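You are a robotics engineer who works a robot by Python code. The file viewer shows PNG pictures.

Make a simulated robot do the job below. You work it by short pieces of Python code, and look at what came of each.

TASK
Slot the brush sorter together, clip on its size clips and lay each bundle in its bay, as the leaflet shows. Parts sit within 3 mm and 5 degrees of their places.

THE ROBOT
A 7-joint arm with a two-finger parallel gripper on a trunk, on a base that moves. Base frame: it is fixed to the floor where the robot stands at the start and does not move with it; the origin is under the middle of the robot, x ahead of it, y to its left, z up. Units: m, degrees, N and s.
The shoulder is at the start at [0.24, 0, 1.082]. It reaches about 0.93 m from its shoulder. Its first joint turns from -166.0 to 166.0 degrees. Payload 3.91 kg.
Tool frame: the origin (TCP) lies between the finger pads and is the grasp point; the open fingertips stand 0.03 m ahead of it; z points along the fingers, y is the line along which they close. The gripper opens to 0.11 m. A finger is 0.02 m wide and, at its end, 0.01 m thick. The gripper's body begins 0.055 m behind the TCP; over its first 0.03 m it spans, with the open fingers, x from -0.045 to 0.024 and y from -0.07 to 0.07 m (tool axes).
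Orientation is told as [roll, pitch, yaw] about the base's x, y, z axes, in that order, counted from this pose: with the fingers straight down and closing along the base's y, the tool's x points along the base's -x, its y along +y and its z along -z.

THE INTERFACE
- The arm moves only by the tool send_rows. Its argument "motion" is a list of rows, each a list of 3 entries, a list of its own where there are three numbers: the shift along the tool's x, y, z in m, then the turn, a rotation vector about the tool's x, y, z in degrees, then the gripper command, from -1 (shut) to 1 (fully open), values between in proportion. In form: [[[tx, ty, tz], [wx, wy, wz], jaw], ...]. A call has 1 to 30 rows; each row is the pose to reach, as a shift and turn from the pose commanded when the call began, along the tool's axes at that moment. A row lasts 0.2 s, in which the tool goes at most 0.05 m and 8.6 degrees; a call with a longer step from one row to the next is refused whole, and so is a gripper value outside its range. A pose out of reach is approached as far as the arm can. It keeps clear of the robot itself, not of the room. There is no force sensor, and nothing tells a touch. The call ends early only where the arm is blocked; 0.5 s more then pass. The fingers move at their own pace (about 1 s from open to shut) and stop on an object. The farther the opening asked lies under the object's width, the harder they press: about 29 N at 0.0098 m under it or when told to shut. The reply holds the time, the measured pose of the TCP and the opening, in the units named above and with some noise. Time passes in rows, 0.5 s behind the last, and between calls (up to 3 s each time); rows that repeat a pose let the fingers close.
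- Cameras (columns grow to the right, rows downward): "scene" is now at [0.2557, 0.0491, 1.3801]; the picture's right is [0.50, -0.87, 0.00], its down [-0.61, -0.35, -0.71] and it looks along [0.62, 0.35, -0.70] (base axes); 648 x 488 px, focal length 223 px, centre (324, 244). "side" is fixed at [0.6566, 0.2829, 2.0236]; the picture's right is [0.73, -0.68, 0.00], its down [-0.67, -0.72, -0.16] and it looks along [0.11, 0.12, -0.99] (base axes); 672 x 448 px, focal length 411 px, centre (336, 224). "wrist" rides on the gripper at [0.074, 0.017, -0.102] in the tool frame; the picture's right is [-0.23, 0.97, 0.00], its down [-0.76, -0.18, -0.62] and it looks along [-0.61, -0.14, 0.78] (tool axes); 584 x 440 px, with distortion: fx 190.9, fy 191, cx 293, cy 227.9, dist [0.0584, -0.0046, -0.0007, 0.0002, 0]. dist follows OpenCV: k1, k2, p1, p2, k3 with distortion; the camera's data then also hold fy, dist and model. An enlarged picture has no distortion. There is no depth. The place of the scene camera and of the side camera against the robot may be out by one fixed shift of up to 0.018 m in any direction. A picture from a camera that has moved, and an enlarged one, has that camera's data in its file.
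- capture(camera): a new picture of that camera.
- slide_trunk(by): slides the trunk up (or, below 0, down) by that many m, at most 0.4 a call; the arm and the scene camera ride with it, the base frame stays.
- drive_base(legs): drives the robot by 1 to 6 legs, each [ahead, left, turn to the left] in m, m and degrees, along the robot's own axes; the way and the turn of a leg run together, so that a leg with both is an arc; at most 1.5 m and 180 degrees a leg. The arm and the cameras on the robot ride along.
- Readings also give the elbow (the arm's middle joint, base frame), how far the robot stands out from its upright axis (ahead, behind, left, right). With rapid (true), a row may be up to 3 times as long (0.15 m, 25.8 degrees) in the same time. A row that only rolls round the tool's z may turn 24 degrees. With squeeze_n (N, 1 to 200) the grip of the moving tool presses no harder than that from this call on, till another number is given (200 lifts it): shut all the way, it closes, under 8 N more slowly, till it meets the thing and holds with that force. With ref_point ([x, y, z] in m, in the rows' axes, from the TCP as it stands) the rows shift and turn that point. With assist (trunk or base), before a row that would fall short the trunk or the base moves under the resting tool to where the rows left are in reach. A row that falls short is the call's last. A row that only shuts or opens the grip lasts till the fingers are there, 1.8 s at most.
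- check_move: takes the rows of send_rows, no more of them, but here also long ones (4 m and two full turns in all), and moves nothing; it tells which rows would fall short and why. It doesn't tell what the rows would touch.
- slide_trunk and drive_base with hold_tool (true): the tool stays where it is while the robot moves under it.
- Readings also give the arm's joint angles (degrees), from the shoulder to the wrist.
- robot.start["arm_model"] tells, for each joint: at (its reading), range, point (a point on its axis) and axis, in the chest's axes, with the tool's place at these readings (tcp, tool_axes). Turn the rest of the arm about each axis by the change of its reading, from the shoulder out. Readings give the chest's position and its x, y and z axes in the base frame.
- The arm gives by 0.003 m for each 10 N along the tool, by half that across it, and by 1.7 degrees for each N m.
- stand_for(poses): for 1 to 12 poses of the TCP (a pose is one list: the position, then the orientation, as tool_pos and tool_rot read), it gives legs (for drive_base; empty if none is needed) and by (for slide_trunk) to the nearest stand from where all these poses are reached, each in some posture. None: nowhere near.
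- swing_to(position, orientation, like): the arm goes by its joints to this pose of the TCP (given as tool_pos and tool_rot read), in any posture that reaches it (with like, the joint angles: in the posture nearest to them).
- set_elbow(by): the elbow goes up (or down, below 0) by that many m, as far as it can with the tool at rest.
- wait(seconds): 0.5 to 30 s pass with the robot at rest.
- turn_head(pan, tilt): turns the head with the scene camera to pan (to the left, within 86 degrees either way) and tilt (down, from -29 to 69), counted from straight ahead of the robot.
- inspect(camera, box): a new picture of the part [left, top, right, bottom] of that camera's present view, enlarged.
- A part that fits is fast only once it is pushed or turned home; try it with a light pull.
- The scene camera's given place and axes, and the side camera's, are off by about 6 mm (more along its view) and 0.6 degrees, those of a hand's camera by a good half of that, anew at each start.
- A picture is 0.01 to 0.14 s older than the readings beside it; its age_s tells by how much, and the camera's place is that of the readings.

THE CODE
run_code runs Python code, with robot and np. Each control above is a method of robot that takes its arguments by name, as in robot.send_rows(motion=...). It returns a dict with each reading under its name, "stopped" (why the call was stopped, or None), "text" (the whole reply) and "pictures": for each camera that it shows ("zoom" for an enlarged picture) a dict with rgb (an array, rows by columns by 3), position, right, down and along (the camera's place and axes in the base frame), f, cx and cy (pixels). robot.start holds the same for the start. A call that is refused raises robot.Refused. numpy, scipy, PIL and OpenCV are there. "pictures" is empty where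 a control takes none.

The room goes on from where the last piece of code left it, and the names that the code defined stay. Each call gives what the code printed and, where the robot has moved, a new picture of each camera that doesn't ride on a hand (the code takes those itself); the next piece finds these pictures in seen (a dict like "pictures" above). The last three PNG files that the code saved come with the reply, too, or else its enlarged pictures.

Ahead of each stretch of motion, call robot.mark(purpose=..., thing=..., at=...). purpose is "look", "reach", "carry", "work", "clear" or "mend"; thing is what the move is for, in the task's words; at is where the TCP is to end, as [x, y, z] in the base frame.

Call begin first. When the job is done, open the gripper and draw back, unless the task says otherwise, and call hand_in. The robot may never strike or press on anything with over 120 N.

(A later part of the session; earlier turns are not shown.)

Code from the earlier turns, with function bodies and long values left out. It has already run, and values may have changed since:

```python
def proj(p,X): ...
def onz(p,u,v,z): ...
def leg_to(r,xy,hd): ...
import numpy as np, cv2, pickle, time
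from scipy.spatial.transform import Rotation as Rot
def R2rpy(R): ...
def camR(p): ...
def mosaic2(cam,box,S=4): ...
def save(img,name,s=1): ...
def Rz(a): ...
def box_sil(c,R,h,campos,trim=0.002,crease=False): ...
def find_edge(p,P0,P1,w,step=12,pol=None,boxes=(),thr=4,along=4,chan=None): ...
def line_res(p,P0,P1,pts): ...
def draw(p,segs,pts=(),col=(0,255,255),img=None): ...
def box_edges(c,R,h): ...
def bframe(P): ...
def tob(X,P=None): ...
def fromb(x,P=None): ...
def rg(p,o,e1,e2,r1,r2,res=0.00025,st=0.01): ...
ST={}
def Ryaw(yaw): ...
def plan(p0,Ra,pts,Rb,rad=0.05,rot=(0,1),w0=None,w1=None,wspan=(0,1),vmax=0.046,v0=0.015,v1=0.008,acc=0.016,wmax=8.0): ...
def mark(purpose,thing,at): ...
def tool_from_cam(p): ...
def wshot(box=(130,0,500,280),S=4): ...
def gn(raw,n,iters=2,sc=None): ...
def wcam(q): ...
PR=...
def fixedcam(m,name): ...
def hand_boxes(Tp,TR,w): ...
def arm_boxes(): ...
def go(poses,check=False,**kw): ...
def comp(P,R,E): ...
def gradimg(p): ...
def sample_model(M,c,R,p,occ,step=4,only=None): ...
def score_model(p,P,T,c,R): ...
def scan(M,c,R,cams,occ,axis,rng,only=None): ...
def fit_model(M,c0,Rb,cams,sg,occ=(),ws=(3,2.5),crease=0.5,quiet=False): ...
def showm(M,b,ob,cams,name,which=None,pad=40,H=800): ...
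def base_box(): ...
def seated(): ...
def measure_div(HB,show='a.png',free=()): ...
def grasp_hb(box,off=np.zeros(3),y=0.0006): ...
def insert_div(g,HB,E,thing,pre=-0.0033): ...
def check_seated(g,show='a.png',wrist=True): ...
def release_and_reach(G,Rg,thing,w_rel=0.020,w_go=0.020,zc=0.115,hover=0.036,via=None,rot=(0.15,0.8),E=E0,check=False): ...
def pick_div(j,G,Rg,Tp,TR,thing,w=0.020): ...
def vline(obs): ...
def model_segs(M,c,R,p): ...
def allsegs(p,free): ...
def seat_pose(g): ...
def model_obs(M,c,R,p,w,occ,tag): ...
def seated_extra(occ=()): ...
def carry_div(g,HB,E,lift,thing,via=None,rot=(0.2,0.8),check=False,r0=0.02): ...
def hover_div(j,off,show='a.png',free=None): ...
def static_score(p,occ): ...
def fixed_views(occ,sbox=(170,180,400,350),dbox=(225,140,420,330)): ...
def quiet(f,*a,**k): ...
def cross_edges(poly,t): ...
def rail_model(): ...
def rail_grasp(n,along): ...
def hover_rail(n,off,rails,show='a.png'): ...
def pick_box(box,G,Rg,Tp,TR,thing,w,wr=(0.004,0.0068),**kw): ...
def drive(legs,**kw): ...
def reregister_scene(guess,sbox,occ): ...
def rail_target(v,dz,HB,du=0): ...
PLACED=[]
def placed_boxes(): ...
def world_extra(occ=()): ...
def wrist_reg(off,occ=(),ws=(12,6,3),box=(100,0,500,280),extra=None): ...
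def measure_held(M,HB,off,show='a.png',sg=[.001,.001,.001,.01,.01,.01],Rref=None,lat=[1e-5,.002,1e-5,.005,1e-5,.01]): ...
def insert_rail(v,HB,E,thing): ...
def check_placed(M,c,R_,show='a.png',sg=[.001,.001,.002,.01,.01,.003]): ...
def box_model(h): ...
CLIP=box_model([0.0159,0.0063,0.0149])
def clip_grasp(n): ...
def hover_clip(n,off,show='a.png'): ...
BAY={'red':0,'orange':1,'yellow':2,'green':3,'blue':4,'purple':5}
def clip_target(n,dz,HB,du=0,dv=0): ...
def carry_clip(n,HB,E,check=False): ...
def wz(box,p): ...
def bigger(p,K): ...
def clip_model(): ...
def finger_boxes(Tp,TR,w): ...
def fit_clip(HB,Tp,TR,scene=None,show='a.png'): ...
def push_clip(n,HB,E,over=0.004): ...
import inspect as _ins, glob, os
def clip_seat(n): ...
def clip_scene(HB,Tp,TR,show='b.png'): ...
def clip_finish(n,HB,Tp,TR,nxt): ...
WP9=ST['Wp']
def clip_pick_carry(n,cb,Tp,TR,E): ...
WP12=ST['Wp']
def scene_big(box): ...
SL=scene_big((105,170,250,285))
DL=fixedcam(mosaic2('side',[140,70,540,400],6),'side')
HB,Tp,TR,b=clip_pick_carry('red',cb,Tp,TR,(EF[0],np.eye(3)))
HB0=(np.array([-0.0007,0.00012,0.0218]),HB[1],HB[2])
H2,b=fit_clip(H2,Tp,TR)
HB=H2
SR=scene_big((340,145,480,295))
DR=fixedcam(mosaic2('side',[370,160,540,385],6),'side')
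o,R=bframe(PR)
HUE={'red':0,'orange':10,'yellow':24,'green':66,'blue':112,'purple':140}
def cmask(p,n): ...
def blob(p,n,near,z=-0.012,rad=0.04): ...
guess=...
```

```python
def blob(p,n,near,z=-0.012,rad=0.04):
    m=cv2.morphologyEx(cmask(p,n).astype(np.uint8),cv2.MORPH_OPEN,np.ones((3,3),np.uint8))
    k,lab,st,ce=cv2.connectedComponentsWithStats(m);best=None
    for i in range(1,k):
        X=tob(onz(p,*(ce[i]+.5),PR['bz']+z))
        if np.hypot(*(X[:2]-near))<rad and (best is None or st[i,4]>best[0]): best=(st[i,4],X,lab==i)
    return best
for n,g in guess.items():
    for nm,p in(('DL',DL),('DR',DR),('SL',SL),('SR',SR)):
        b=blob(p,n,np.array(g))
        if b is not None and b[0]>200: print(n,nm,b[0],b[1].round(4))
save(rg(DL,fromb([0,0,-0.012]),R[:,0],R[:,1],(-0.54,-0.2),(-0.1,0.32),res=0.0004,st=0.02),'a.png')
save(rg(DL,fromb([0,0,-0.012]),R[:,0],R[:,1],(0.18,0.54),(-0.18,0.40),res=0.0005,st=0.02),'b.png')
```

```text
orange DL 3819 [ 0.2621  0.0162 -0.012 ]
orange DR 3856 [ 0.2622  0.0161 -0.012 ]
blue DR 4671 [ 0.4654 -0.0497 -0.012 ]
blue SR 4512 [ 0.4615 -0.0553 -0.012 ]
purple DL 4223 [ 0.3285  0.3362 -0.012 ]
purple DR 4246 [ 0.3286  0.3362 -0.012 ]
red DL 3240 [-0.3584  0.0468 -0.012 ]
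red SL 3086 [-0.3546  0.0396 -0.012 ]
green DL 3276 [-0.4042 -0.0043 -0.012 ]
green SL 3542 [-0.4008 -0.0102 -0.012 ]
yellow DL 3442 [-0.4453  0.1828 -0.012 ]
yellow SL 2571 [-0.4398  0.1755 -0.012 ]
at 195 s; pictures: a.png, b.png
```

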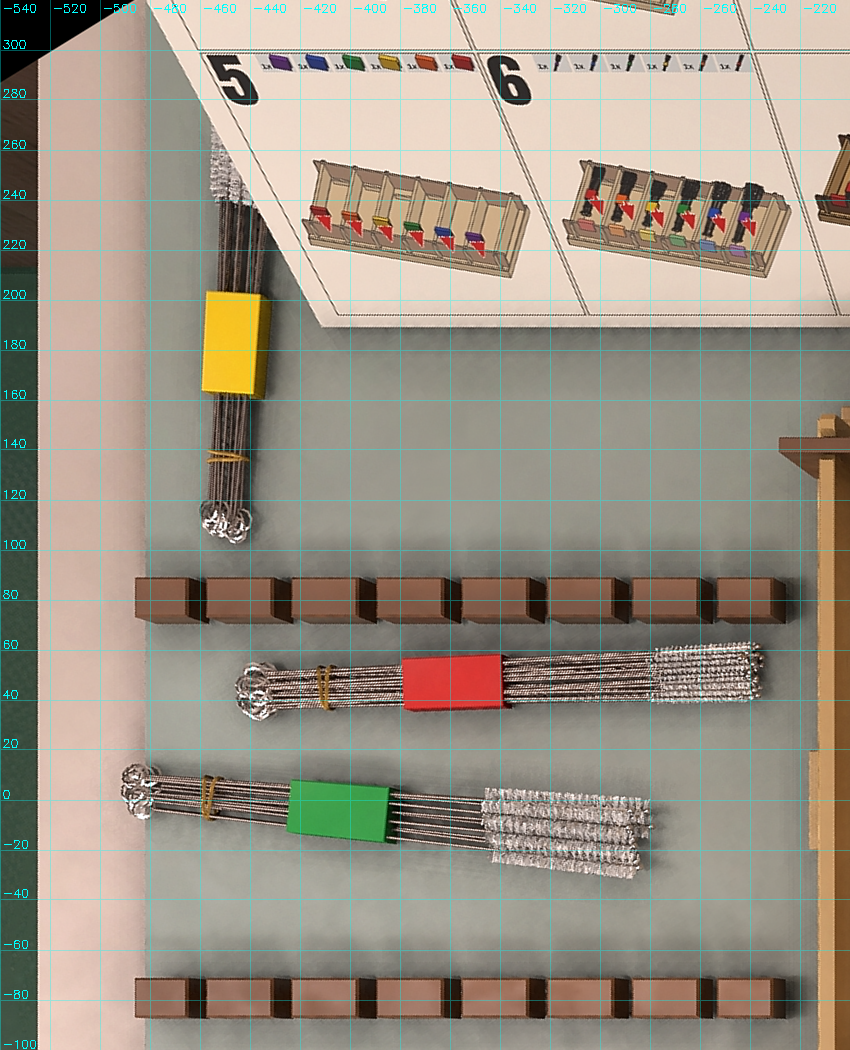

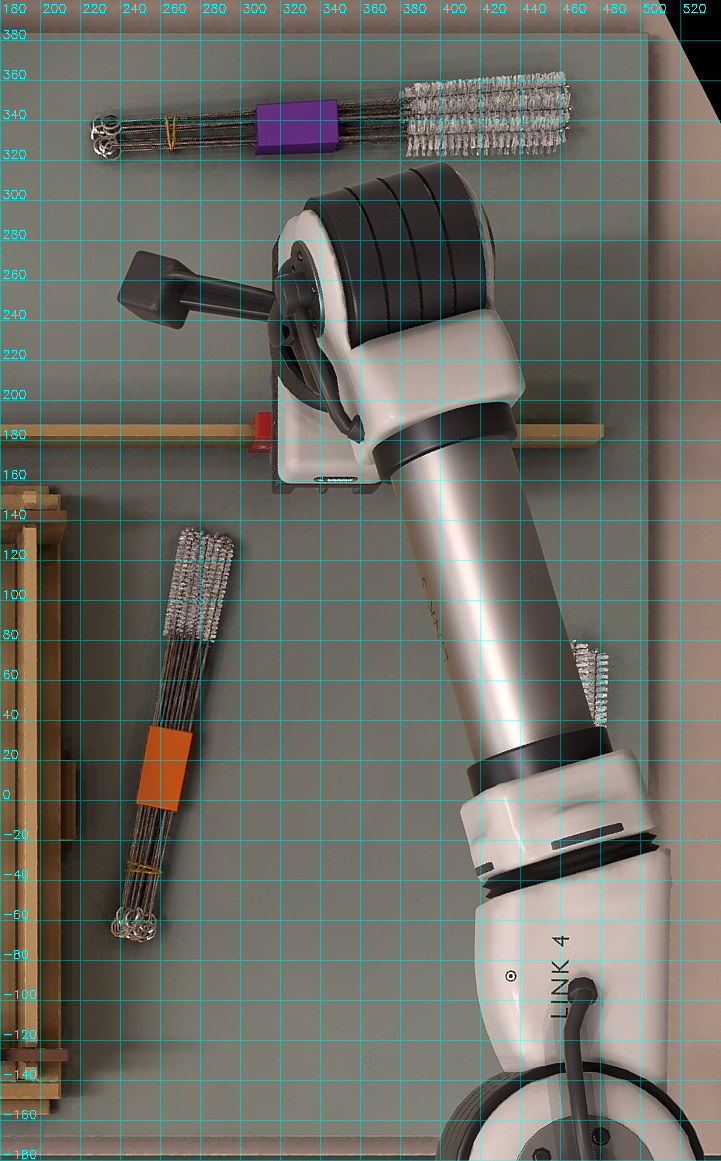

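```python
def colourness(p,n):
    key='C'+n
    if key not in p:
        hsv=cv2.cvtColor(p['rgb'].astype(np.float32)/255,cv2.COLOR_RGB2HSV)
        dh=np.abs((hsv[...,0]-2*HUE[n]+180)%360-180);tol={'red':12,'orange':12,'yellow':12}.get(n,30)
        s0,s1={'orange':(.6,.9),'yellow':(.55,.9),'red':(.5,.85)}.get(n,(.3,.7))
        c=np.clip((hsv[...,1]-s0)/(s1-s0),0,1)*np.clip((tol*1.8-dh)/(0.8*tol),0,1)
        p[key]=np.repeat((c*255).astype(np.uint8)[...,None],3,2)
    q=dict(p);q['rgb']=p[key];return q
def sl_seg(b,a,s,trim=0.002):
    c,R_,h=b;e=np.zeros(3);e[a]=1;L=max(h[a]-trim,0.001)
    return c+R_@(s*h-e*L),c+R_@(s*h+e*L)
def fit_sleeve(n,b0,cams,sg,occ=(),ws=(8,5,3),show=None,quiet=False):
    """sg: prior sigmas: shift along box x,y,z, turn about them, half sizes"""
    c0,R0_,h0=b0;d=np.zeros(9);Q=[colourness(p,n) for p in cams]
    def B(d): return c0+R0_@d[:3],R0_@Rot.from_rotvec(d[3:6]).as_matrix(),h0+d[6:]
    for w in ws:
        ob=[];b=B(d)
        for ci,p in enumerate(Q):
            for a,s in box_sil(*b,p['position']):
                A,Bb=sl_seg(b,a,s);mid=(A+Bb)/2;ray_=mid-p['position'];nr=np.cross(Bb-A,ray_);nr/=np.linalg.norm(nr)
                if nr@(mid-b[0])<0: nr=-nr
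                pts=find_edge(p,A,Bb,w*(1.6 if p.get('cam')=='wrist' else 0.8),step=4,pol=nr,boxes=occ,thr=20,along=2)
                if len(pts): ob.append((ci,a,s,pts))
        d0=d.copy()
        def raw(x):
            b=B(d0+x);return np.concatenate([line_res(cams[ci],*sl_seg(b,a,s),pts)/(1.0 if cams[ci].get('cam')=='wrist' else 0.6) for ci,a,s,pts in ob]),3*(d0+x)/np.array(sg)
        x,sd,e=gn(raw,9);d=d0+x
    b=B(d)
    if not quiet: print(' ',n,'n',len(e),'med',np.median(np.abs(e)).round(2),slpose(b),'size',(b[2]*2e3).round(1),'sd',(sd[:3]*1e3).round(2),np.degrees(sd[3:6]).round(2),(sd[6:]*2e3).round(2))
    if show is not None:
        for ci,p in enumerate(cams):
            im=draw(p,[sl_seg(b,a,s,0) for a,s in box_sil(*b,p['position'],crease=True)],[o_[3] for o_ in ob if o_[0]==ci])
            uv=proj(p,np.array([e_[k] for e_ in box_edges(*b) for k in(0,1)]));m=(uv.min(0)+uv.max(0))/2;r=(uv.max(0)-uv.min(0)).max()/2*1.3
            s_=300/(2*r);show.append(cv2.warpAffine(im,np.array([[s_,0,150-m[0]*s_],[0,s_,150-m[1]*s_]]),(300,300),flags=cv2.INTER_CUBIC))
    return b
def slpose(b):
    R=bframe(PR)[1];y,p_,r=Rot.from_matrix(R.T@b[1]).as_euler('ZYX',degrees=True)
    return 'c %s yaw %.2f pitch %.2f roll %.2f'%((tob(b[0])*1e3).round(2),y,p_,r)
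def tiles(ims,name,k=4):
    ims=ims+[np.zeros_like(ims[0])]*(-len(ims)%k);save(np.vstack([np.hstack(ims[i:i+k]) for i in range(0,len(ims),k)]),name)
SV={'red':((-0.3595,0.047),2,[DL,SL]),'green':((-0.405,-0.004),-4,[DL,SL]),'yellow':((-0.447,0.183),88,[DL,SL]),'blue':((0.466,-0.049),93,[DR,SR]),'orange':((0.262,0.016),82,[DL,WP9]),'purple':((0.329,0.337),2,[DR,WP9,WP12])}
SB={};ims=[]
for n,(g,yaw,cams) in SV.items():
    b=(fromb([*g,-0.017]),R@Rz(yaw),np.array([0.02,0.0105,0.008]))
    for it in range(2): b=fit_sleeve(n,b,cams,[.005,.005,.005,.03,.03,.1,.002,.002,.004],show=ims if it else None,quiet=not it)
    SB[n]=b
tiles(ims,'a.png',5)
```

```text
red n 88 med 0.24 c [-362.63   48.25  -22.35] yaw 2.11 pitch -0.11 roll -0.16 size [37.4 20.2  9.1] sd [0.11 0.07 0.13] [0.51 0.44 0.3 ] [0.22 0.14 0.27]
  green n 95 med 0.46 c [-408.4    -3.33  -21.49] yaw -5.47 pitch -0.74 roll -0.04 size [36.1 21.6 10.1] sd [0.12 0.06 0.14] [0.48 0.45 0.29] [0.24 0.13 0.29]
  yellow n 90 med 0.54 c [-450.08  185.17  -22.07] yaw 86.14 pitch -0.69 roll -0.42 size [40.  20.3 10.2] sd [0.1  0.12 0.17] [0.54 0.43 0.39] [0.17 0.21 0.31]
  blue n 111 med 0.49 c [468.28 -49.05 -22.59] yaw 89.38 pitch 0.30 roll 0.50 size [40.6 21.  12.6] sd [0.07 0.08 0.15] [0.51 0.41 0.26] [0.13 0.15 0.29]
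  orange n 152 med 0.4 c [262.75  16.32 -20.5 ] yaw 78.97 pitch 0.55 roll 1.10 size [40.1 21.3 11.3] sd [0.08 0.05 0.09] [0.43 0.39 0.24] [0.18 0.11 0.18]
  purple n 237 med 0.94 c [329.12 338.34 -17.99] yaw 2.50 pitch -1.20 roll 1.03 size [39.8 20.9 14. ] sd [0.08 0.08 0.12] [0.4  0.33 0.25] [0.1  0.09 0.14]
at 195 s; pictures: a.png
```

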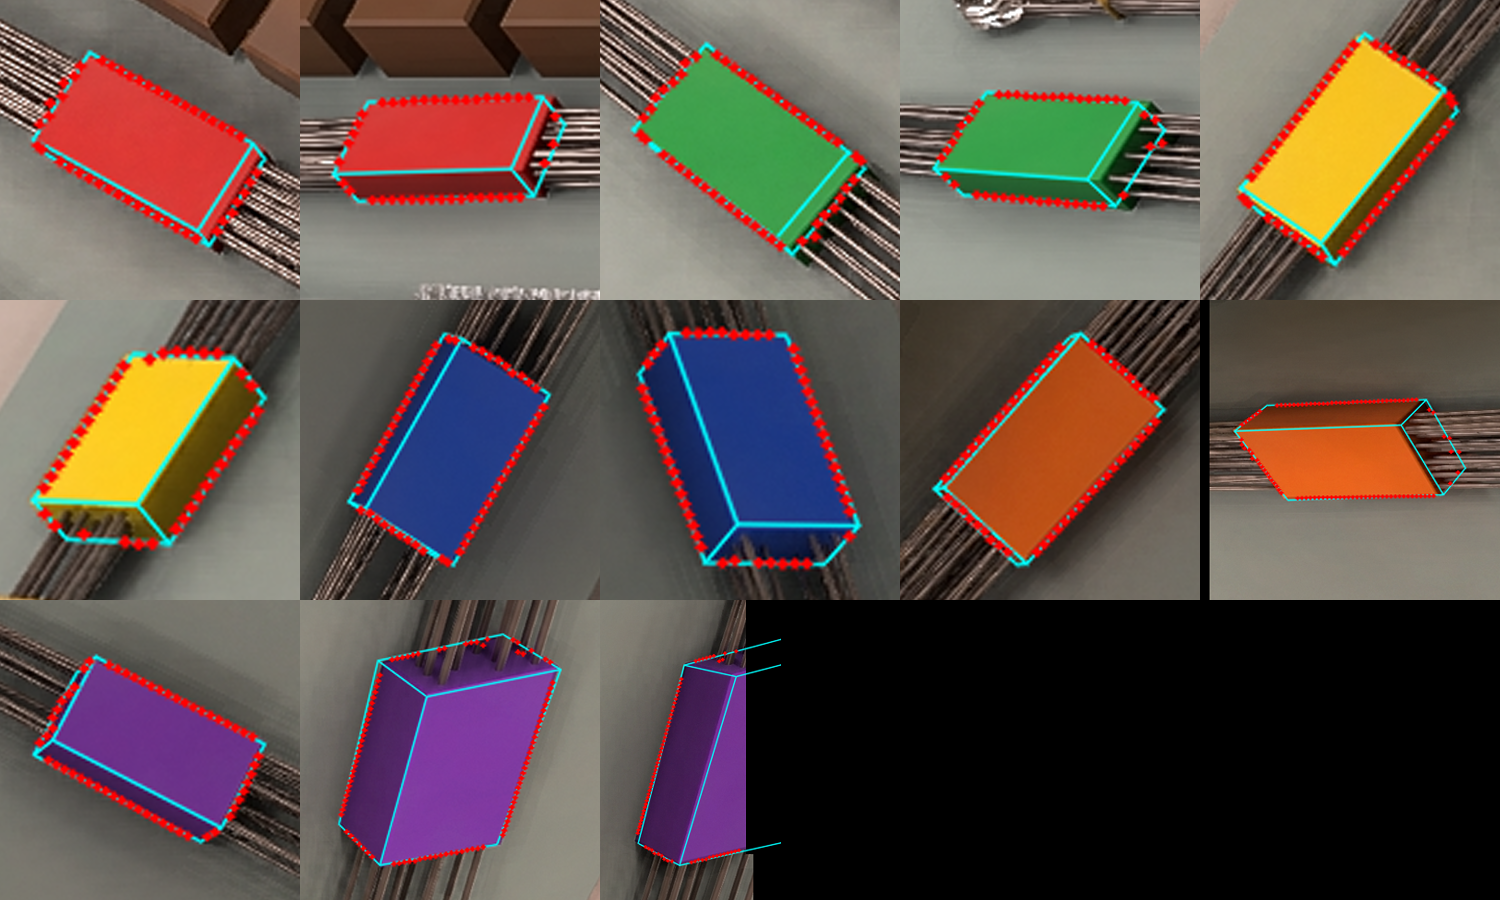

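```python
p=ST['Wp'];Tp,TR=tool_from_cam(p);print(tob(Tp),tob(ST['p']),R2rpy(TR))
fb=finger_boxes(Tp,TR,ST['w'])
segs=[e for b in fb for e in box_edges(*b)]
SH=scene_big((160,215,250,285))
save(np.hstack([SH['rgb'],draw(SH,segs)]),'a.png',1.5)
z=wz([215,150,361,260],p);save(np.hstack([z['rgb'],draw(z,segs)]),'b.png',1.3)
```

```text
[-0.1596 -0.1281  0.0663] [-0.1595 -0.1253  0.0661] [  0.4231   0.1363 -74.4952]
 scene dz -2.2 -4.2 reg scene n 77 med 0.41 d [ 0.1   0.33 -1.28] [-0.01 -0.02 -0.  ]
at 195 s; pictures: a.png, b.png
```

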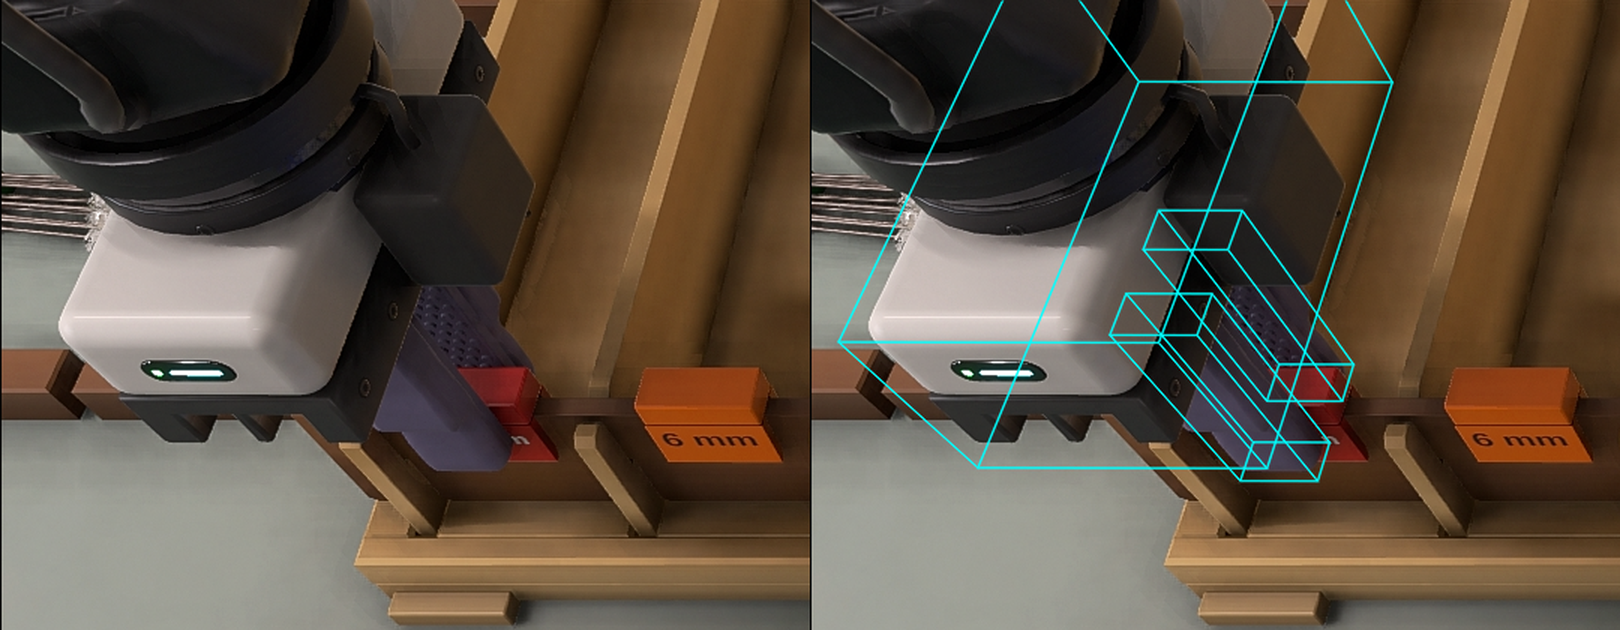

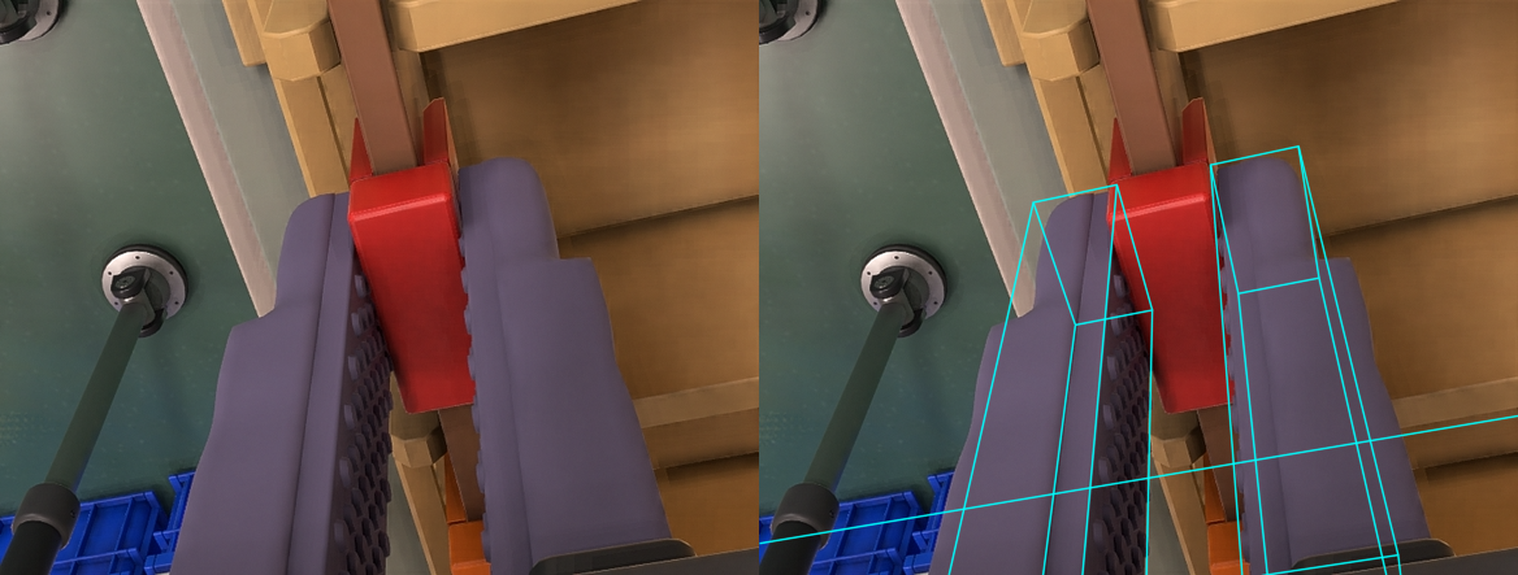

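```python
z=wz([215,150,400,290],p)
im=rg(z,Tp+TR@np.array([0.0095,0,0]),TR[:,1],-TR[:,2]*-1,(-0.035,0.035),(-0.055,0.03),res=0.00008,st=0.005)
save(im,'a.png');print(ST['w'])
```

```text
0.0121
at 195 s; pictures: a.png
```

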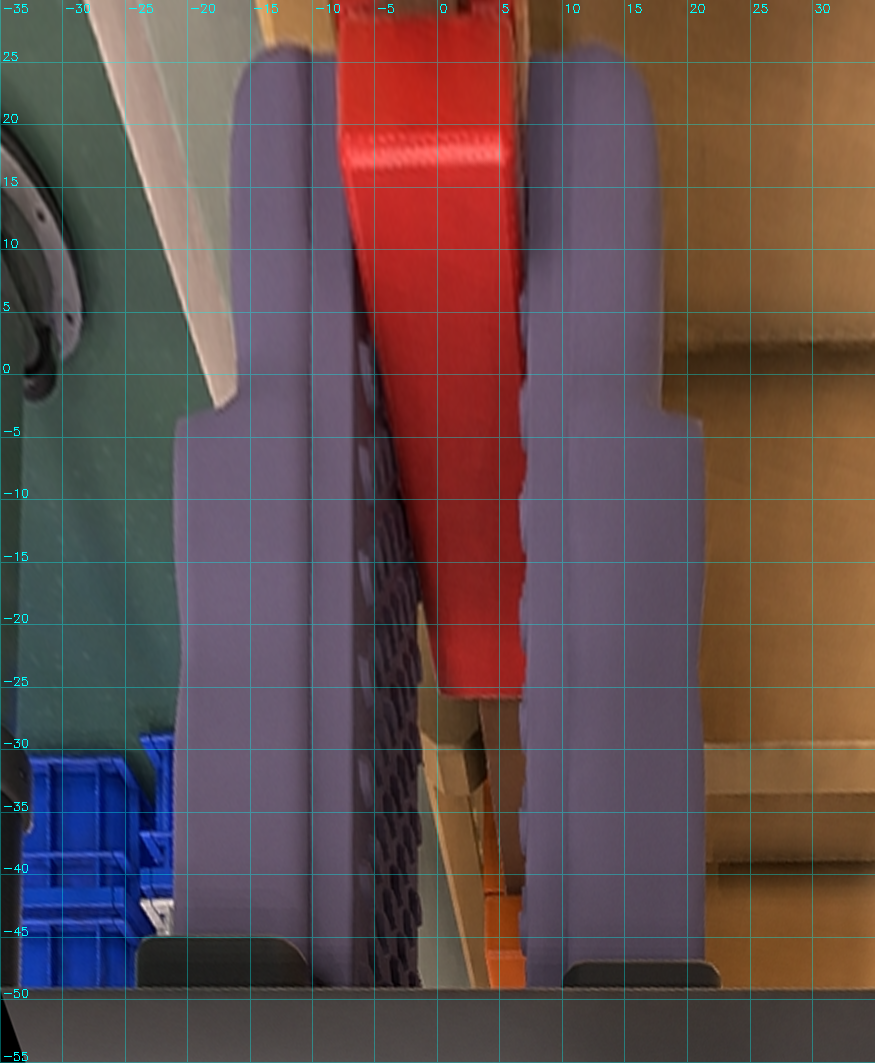

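```python
MAT=-0.0255
VT={'red':-0.0276,'orange':-0.0289,'yellow':-0.0369,'green':-0.0256,'blue':-0.0206,'purple':-0.0152}
HS={'red':0.010,'orange':0.011,'yellow':0.011,'green':0.012,'blue':0.013,'purple':0.014}
def flat(n,b,h=None):
    R=bframe(PR)[1];x=R.T@b[1][:,0];h=np.array([0.02,0.0105,HS[n]/2]) if h is None else h
    return fromb([*tob(b[0])[:2],MAT+h[2]]),R@Rz(np.degrees(np.arctan2(x[1],x[0]))),h
ims=[]
for n,(g,yaw,cams) in SV.items():
    b=flat(n,SB[n]);SB[n]=fit_sleeve(n,b,cams[:1],[.003,.003,1e-5,1e-5,1e-5,.1,1e-5,1e-5,1e-5],ws=(6,4,3),show=ims)
tiles(ims,'a.png',6)
def bundle_grasp(b,zt=0.028):
    x=b[1][:,0];return fromb([*tob(b[0])[:2],MAT+zt]),Ryaw(np.degrees(np.arctan2(x[1],x[0]))-90)
def bay_pose(n): return fromb([(BAY[n]-2.5)*PR['pitch'],VT[n],0.028]),Ryaw(PR['bh'])
S=np.array([-0.09,-0.375])
for n in SB: print(n,np.hypot(*(tob(SB[n][0])[:2]-S)).round(3),np.hypot(*(tob(bay_pose(n)[0])[:2]-S)).round(3),R2rpy(bundle_grasp(SB[n])[1]).round(1))
print(ST['r']['robot x, y, heading'],ST['r']['text'][-900:])
```

```text
red n 50 med 1.2 c [-360.59   48.12  -20.5 ] yaw 0.81 pitch -0.00 roll 0.00 size [40. 21. 10.] sd [0.13 0.07 0.  ] [0.   0.   0.33] [0.01 0.01 0.01]
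  green n 43 med 0.46 c [-409.89   -3.29  -19.5 ] yaw -4.62 pitch -0.00 roll -0.00 size [40. 21. 12.] sd [0.14 0.06 0.  ] [0.   0.   0.34] [0.01 0.01 0.01]
  yellow n 47 med 0.58 c [-448.63  184.48  -20.  ] yaw 87.54 pitch -0.00 roll 0.00 size [40. 21. 11.] sd [0.1  0.08 0.  ] [0.  0.  0.4] [0.01 0.01 0.01]
  blue n 60 med 0.5 c [467.28 -49.44 -19.  ] yaw 89.58 pitch 0.00 roll -0.00 size [40. 21. 13.] sd [0.08 0.05 0.  ] [0.   0.   0.28] [0.01 0.01 0.01]
  orange n 52 med 0.73 c [263.06  16.5  -20.  ] yaw 78.29 pitch -0.00 roll 0.00 size [40. 21. 11.] sd [0.09 0.06 0.  ] [0.   0.   0.32] [0.01 0.01 0.01]
  purple n 56 med 0.56 c [329.41 338.58 -18.5 ] yaw 2.95 pitch -0.00 roll 0.00 size [40. 21. 14.] sd [0.08 0.06 0.  ] [0.   0.   0.34] [0.01 0.01 0.01]
red 0.502 0.354 [   0.     0.  -163.6]
green 0.49 0.37 [   0.    0. -169.]
yellow 0.665 0.343 [  0.    0.  -76.8]
blue 0.645 0.4 [  0.    0.  -74.8]
orange 0.527 0.346 [  0.    0.  -86.1]
purple 0.828 0.438 [   0.     0.  -161.4]
[0.1335, 0.1477, 15.8] t: 195.0
tool_pos: [0.575, 0.5695, 0.9103]
tool_rot: [0.4, 0.1, -74.5]
width: 0.0121
joint angles: [16.9, 106.8, -93.4, 121.0, -77.5, 78.6, 12.5]
elbow: [0.7064, 0.2408, 1.1766]
joints allow a turn about the tool's z of: [160.0, -180.0]
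trunk travel left (down, up): [-0.593, 0.089]
robot x, y, heading: [0.1335, 0.1477, 15.8]
stands out: [0.646, 0.34, 0.388, 0.34]
chest position: [0.2669, 0.1845, 1.0755]
chest axes: [[0.9633, 0.2684, 0.0005], [-0.2684, 0.9633, 0.0003], [-0.0004, -0.0004, 1.0]]
head pan, tilt: [0.0, 55.1]
at 195 s; pictures: a.png
```

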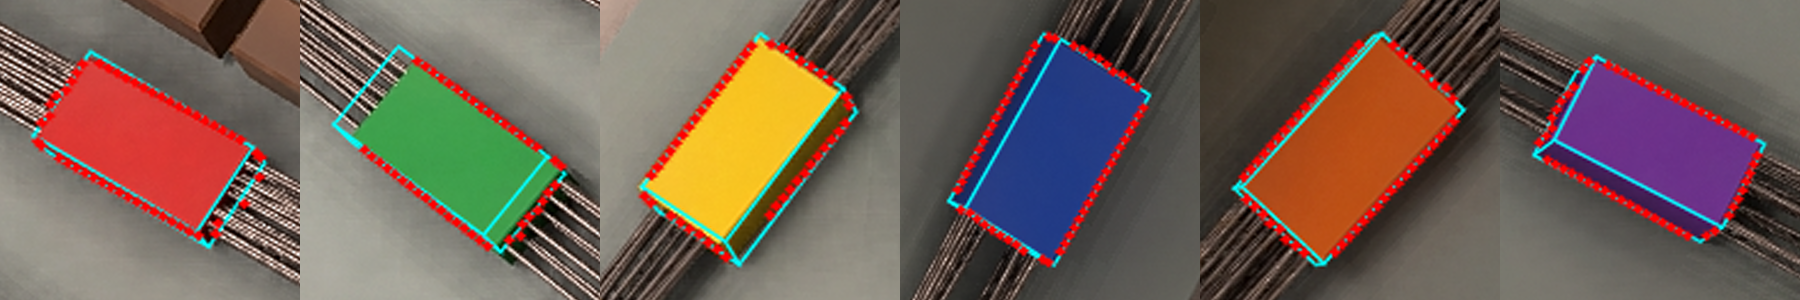

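```python
def bundle_grasp(b,zt=0.028):
    x=b[1][:,0];return fromb([*tob(b[0])[:2],MAT+zt]),Ryaw(np.degrees(np.arctan2(x[1],x[0])))
def topness(p,n):
    key='T'+n
    if key not in p:
        f=p['rgb'].astype(np.float32);ch=f.max(2)-f.min(2)
        hsv=cv2.cvtColor(f/255,cv2.COLOR_RGB2HSV);dh=np.abs((hsv[...,0]-2*HUE[n]+180)%360-180);tol={'red':14,'orange':14,'yellow':14}.get(n,32)
        p[key]=np.repeat(np.clip(ch*np.clip((tol*1.8-dh)/(0.8*tol),0,1),0,255).astype(np.uint8)[...,None],3,2)
    q=dict(p);q['rgb']=p[key];return q
def sl_edges(b,p):
    """top-face edges and the silhouette edges that no wire crosses"""
    out=[(a,np.array(s,float)) for a,s in((0,(0,1,1)),(0,(0,-1,1)),(1,(1,0,1)),(1,(-1,0,1)))]
    l=b[1].T@(p['position']-b[0])
    for a,s in box_sil(*b,p['position']):
        if s[2]>0 or a==1: continue
        if l[1]*s[1]-b[2][1]<0.12*np.linalg.norm(l): continue
        out.append((a,s))
    return out
def fit_sleeve(n,b0,cams,sg,occ=(),ws=(8,5,3),show=None,quiet=False):
    c0,R0_,h0=b0;d=np.zeros(9)
    def B(d): return c0+R0_@d[:3],R0_@Rot.from_rotvec(d[3:6]).as_matrix(),h0+d[6:]
    for w in ws:
        ob=[];b=B(d)
        for ci,p in enumerate(cams):
            for a,s in sl_edges(b,p):
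                A,Bb=sl_seg(b,a,s);mid=(A+Bb)/2;nr=np.cross(Bb-A,mid-p['position']);nr/=np.linalg.norm(nr)
                ref=b[0]+b[1][:,2]*b[2][2] if s[2]>0 else b[0]
                if nr@(mid-ref)<0: nr=-nr
                q=topness(p,n) if s[2]>0 else colourness(p,n);ww=w*(1.6 if p.get('cam')=='wrist' else 0.8)
                pts=find_edge(q,A,Bb,ww if s[2]>0 else min(ww,6),step=4,pol=nr,boxes=occ,thr=5 if s[2]>0 else 20,along=2)
                if len(pts): ob.append((ci,a,s,pts))
        d0=d.copy()
        def raw(x):
            b=B(d0+x);return np.concatenate([line_res(cams[ci],*sl_seg(b,a,s),pts)/(1.0 if cams[ci].get('cam')=='wrist' else 0.6) for ci,a,s,pts in ob]),3*(d0+x)/np.array(sg)
        x,sd,e=gn(raw,9);d=d0+x
    b=B(d)
    if not quiet: print(' ',n,'n',len(e),'med',np.median(np.abs(e)).round(2),slpose(b),'size',(b[2]*2e3).round(1),'sd',(sd[:3]*1e3).round(2),np.degrees(sd[3:6]).round(2),(sd[6:]*2e3).round(2))
    if show is not None:
        for ci,p in enumerate(cams):
            im=draw(p,[sl_seg(b,a,s,0) for a,s in box_sil(*b,p['position'],crease=True)],[o_[3][::2] for o_ in ob if o_[0]==ci])
            uv=proj(p,np.array([e_[k] for e_ in box_edges(*b) for k in(0,1)]));m=(uv.min(0)+uv.max(0))/2;r=(uv.max(0)-uv.min(0)).max()/2*1.3
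            s_=TS/(2*r);show.append(cv2.warpAffine(im,np.array([[s_,0,TS/2-m[0]*s_],[0,s_,TS/2-m[1]*s_]]),(TS,TS),flags=cv2.INTER_CUBIC))
    return b
TS=300;ims=[]
for n,(g,yaw,cams) in SV.items():
    b=flat(n,SB[n])
    if n=='green': b=(b[0]+R[:,0]*0.003,b[1],b[2])
    b=fit_sleeve(n,b,cams[:1],[.003,.003,1e-5,1e-5,1e-5,.1,1e-5,1e-5,1e-5],ws=(8,5,3));SB[n]=b
    fit_sleeve(n,b,cams,[.003,.003,.003,.003,.003,.1,.002,.002,.003],ws=(8,5,3),show=ims)
tiles(ims,'a.png',5)
```

```text
red n 69 med 0.37 c [-360.45   47.64  -20.5 ] yaw 2.08 pitch 0.00 roll 0.00 size [40. 21. 10.] sd [0.08 0.05 0.  ] [0.   0.   0.29] [0.01 0.01 0.01]
  red n 132 med 0.23 c [-361.3    47.94  -21.8 ] yaw 2.06 pitch 0.01 roll 0.01 size [40.3 21.   8.4] sd [0.09 0.06 0.11] [0.06 0.06 0.21] [0.13 0.09 0.16]
  green n 50 med 0.71 c [-405.59   -3.75  -19.5 ] yaw -4.41 pitch -0.00 roll 0.00 size [40. 21. 12.] sd [0.1  0.07 0.  ] [0.   0.   0.35] [0.01 0.01 0.01]
  green n 115 med 0.36 c [-406.7    -3.8   -20.94] yaw -5.17 pitch -0.01 roll 0.00 size [39.4 21.9  9.8] sd [0.11 0.06 0.13] [0.06 0.06 0.23] [0.13 0.09 0.19]
  yellow n 66 med 0.57 c [-449.09  183.61  -20.  ] yaw 86.98 pitch -0.00 roll 0.00 size [40. 21. 11.] sd [0.1  0.06 0.  ] [0.   0.   0.29] [0.01 0.01 0.01]
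  yellow n 123 med 0.33 c [-450.21  184.19  -21.78] yaw 86.44 pitch -0.01 roll 0.01 size [40.6 21.3  9.5] sd [0.09 0.09 0.13] [0.06 0.06 0.23] [0.14 0.1  0.14]
  blue n 77 med 0.64 c [467.09 -49.75 -19.  ] yaw 89.37 pitch -0.00 roll -0.00 size [40. 21. 13.] sd [0.07 0.05 0.  ] [0.   0.   0.25] [0.01 0.01 0.01]
  blue n 144 med 0.43 c [468.27 -49.54 -22.77] yaw 89.51 pitch -0.02 roll -0.01 size [40.6 21.6 11.2] sd [0.07 0.07 0.16] [0.06 0.06 0.18] [0.12 0.07 0.17]
  orange n 53 med 0.48 c [262.35  16.14 -20.  ] yaw 78.58 pitch -0.00 roll -0.00 size [40. 21. 11.] sd [0.07 0.06 0.  ] [0.   0.   0.32] [0.01 0.01 0.01]
  orange n 194 med 0.27 c [262.17  16.15 -19.7 ] yaw 79.26 pitch -0.03 roll 0.00 size [39.8 21.5 10.7] sd [0.06 0.04 0.08] [0.06 0.06 0.15] [0.09 0.06 0.12]
  purple n 72 med 0.73 c [328.77 338.3  -18.5 ] yaw 3.49 pitch -0.00 roll 0.00 size [40. 21. 14.] sd [0.09 0.05 0.  ] [0.   0.   0.28] [0.01 0.01 0.01]
  purple n 325 med 0.86 c [328.67 338.27 -18.05] yaw 3.64 pitch -0.03 roll 0.05 size [40.7 21.7 12.8] sd [0.07 0.08 0.1 ] [0.06 0.06 0.12] [0.09 0.06 0.07]
at 195 s; pictures: a.png
```

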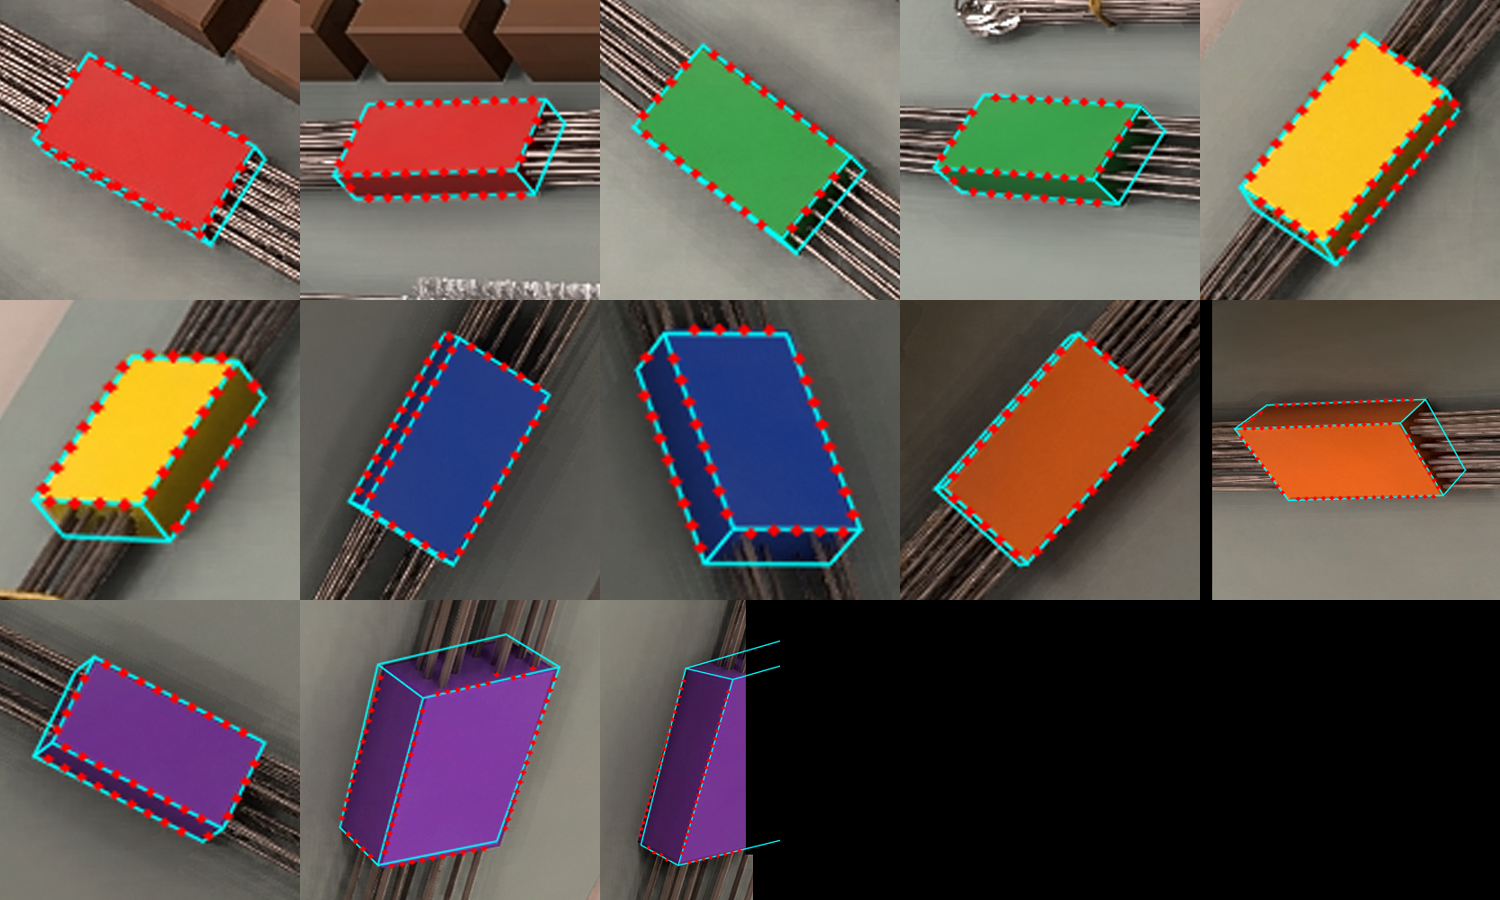

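```python
HS={'red':0.009,'orange':0.0105,'yellow':0.010,'green':0.0105,'blue':0.012,'purple':0.013}
for n in SB: SB[n]=flat(n,SB[n],np.array([0.02,0.0107,HS[n]/2]))
def shoulder(r=None):
    r=r or ST['r'];return np.array(r['chest position'])+0.1*np.array(r['chest axes'][0])
def drive_to(S):
    r=ST['r'];d=fromb([*S,0])[:2]-shoulder()[:2];xy=np.array(r['robot x, y, heading'][:2])+d
    leg=leg_to(r,xy,r['robot x, y, heading'][2]);leg[2]=0.;print('leg',np.round(leg,3))
    s0=robot.capture(camera='scene')['pictures']['scene'];rr=drive([leg]);s1=robot.capture(camera='scene')['pictures']['scene']
    dR=camR(s1)@camR(s0).T;g=ST['scene0'];zrep=s0['position'][2]-ST['scene_zrep']
    return dict(position=s1['position']+dR@(g['position']+[0,0,zrep]-s0['position']),right=dR@g['right'],down=dR@g['down'],along=dR@g['along'])
p0,Ra=ST['TC'];G,Rg=bundle_grasp(SB['red'])
mark('clear','red size clip',p0+[0,0,0.05])
go([(p0,Ra,0.026)]+plan(p0,Ra,[np.r_[p0[:2],PR['bz']+0.115],fromb([-0.15,-0.005,0.115])],Rg,rad=0.03,rot=(0.3,1),w1=0.026,acc=0.014))
PLACED.append((CLIP,*clip_seat('red')))
mark('reach','red bundle',G);ST['thing']='red bundle'
guess_s=drive_to((-0.09,-0.375))
E_=(R@np.array([0.001,-0.0025,0.002]),np.eye(3))
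hov,Rh=comp(G+[0,0,0.030],Rg,E_);p0,Ra=ST['TC']
ps=plan(p0,Ra,[np.r_[hov[:2],p0[2]-0.02],hov],Rh,rad=0.03,w1=0.026,v1=0.004,acc=0.012)
print(tob(p0),tob(hov));t=go(ps,check=True)
assert 'every row' in t and np.linalg.norm(p0[:2]-hov[:2])<0.04
go(ps)
W=wshot((100,0,500,280));save(W,'a.png',0.7)
```

```text
t 197.4 tcp [-0.15   -0.0032  0.1153] rot [0.2, -0.3, -72.5] w 0.0259 err mm [0.  1.8 0.3] deg [ 0.21 -0.29 -0.2 ] q [18.2, 107.0, -90.8, 101.2, -73.7, 86.3, -9.6] elb [ 0.2  -0.09  0.34] trunk 0.089
leg [0.051 0.218 0.   ]
drive None t 199.8 tcp [-0.3712  0.0456  0.1161] [0.3, -0.3, -72.4] shoulder [-0.0944 -0.3742  0.2323] [0.1202, 0.3739, 15.7]
[-0.3712  0.0438  0.1158] [-0.3615  0.0501  0.0305]
every row is in reach
t 201.8 tcp [-0.3607  0.0502  0.0307] rot [0.2, -0.3, -72.4] w 0.0259 err mm [0.8 0.1 0.2] deg [ 0.21 -0.29 -0.1 ] q [18.8, 101.1, -98.2, 103.4, -81.2, 79.8, -8.8] elb [-0.01 -0.03  0.3 ] trunk 0.092
at 202 s; pictures: scene, side, a.png
```

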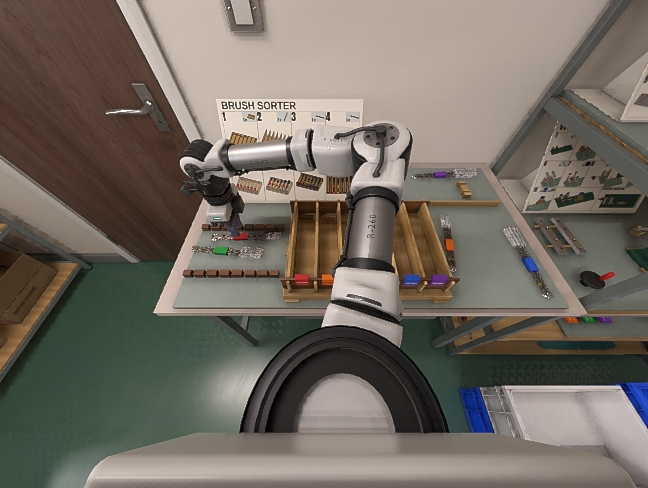

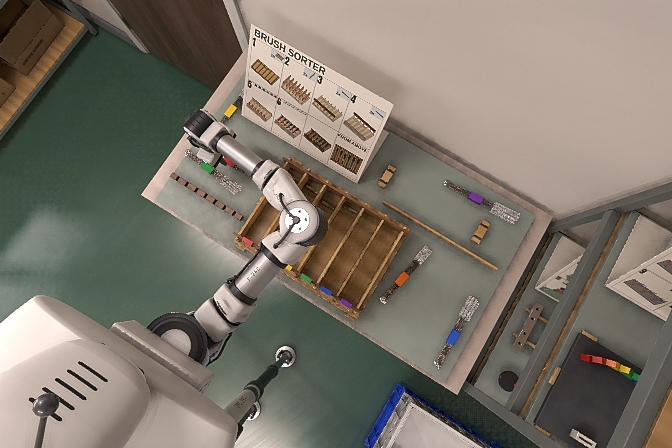

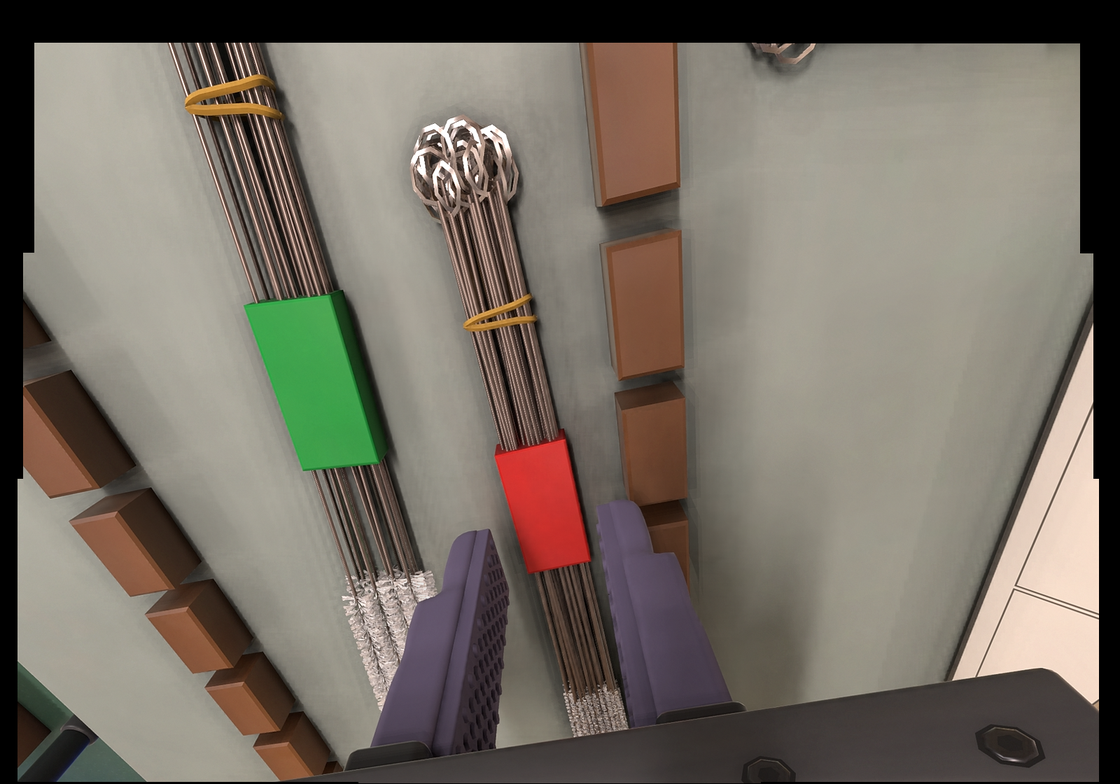

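```python
SBOX=(270,185,470,315)
rb=hand_boxes(ST['p'],ST['R'],ST['w'])+arm_boxes()
a,ob=reregister_scene(guess_s,SBOX,rb+placed_boxes())
p=wcam(W);p['position']=p['position']+R@np.array([0.0003,-0.0027,0.001]);Tp,TR=tool_from_cam(p);print(tob(Tp),R2rpy(TR))
TS=450;ims=[]
for n in('red','green'):
    b=fit_sleeve(n,SB[n],[p],[.004,.004,1e-5,1e-5,1e-5,.05,.002,.002,1e-5 if n=='red' else .002],ws=(10,6,3),show=ims);print('   side:',slpose(SB[n]))
tiles(ims,'a.png',2)
save(rg(p,fromb([0,0,MAT]),R[:,0],R[:,1],(-0.46,-0.32),(0.025,0.10),res=0.0001,st=0.005),'b.png')
Sx=scene_big((180,190,300,290));save(Sx,'c.png',1.5)
```

```text
scan [-0.    -0.001  0.   ]
 reg scene n 123 med 0.21 d [0.19 0.08 0.41] [-0.01 -0.01 -0.02]
[-0.3604  0.0475  0.0317] [  0.2237  -0.3464 -72.3676]
  red n 118 med 0.22 c [-360.45   46.93  -21.  ] yaw 2.34 pitch -0.00 roll 0.00 size [40.1 20.7  9. ] sd [0.04 0.02 0.  ] [0.   0.   0.13] [0.08 0.05 0.01]
   side: c [-360.45   47.64  -21.  ] yaw 2.08 pitch 0.00 roll 0.00
  green n 215 med 0.2 c [-405.59   -4.82  -20.25] yaw -5.31 pitch -0.00 roll -0.00 size [40.3 21.7 10.8] sd [0.03 0.03 0.  ] [0.   0.   0.09] [0.05 0.05 0.12]
   side: c [-405.59   -3.75  -20.25] yaw -4.41 pitch 0.00 roll 0.00
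 scene dz 0.0 0.0 reg scene n 123 med 0.2 d [ 0.03 -0.    0.  ] [-0. -0. -0.]
at 202 s; pictures: a.png, b.png, c.png
```

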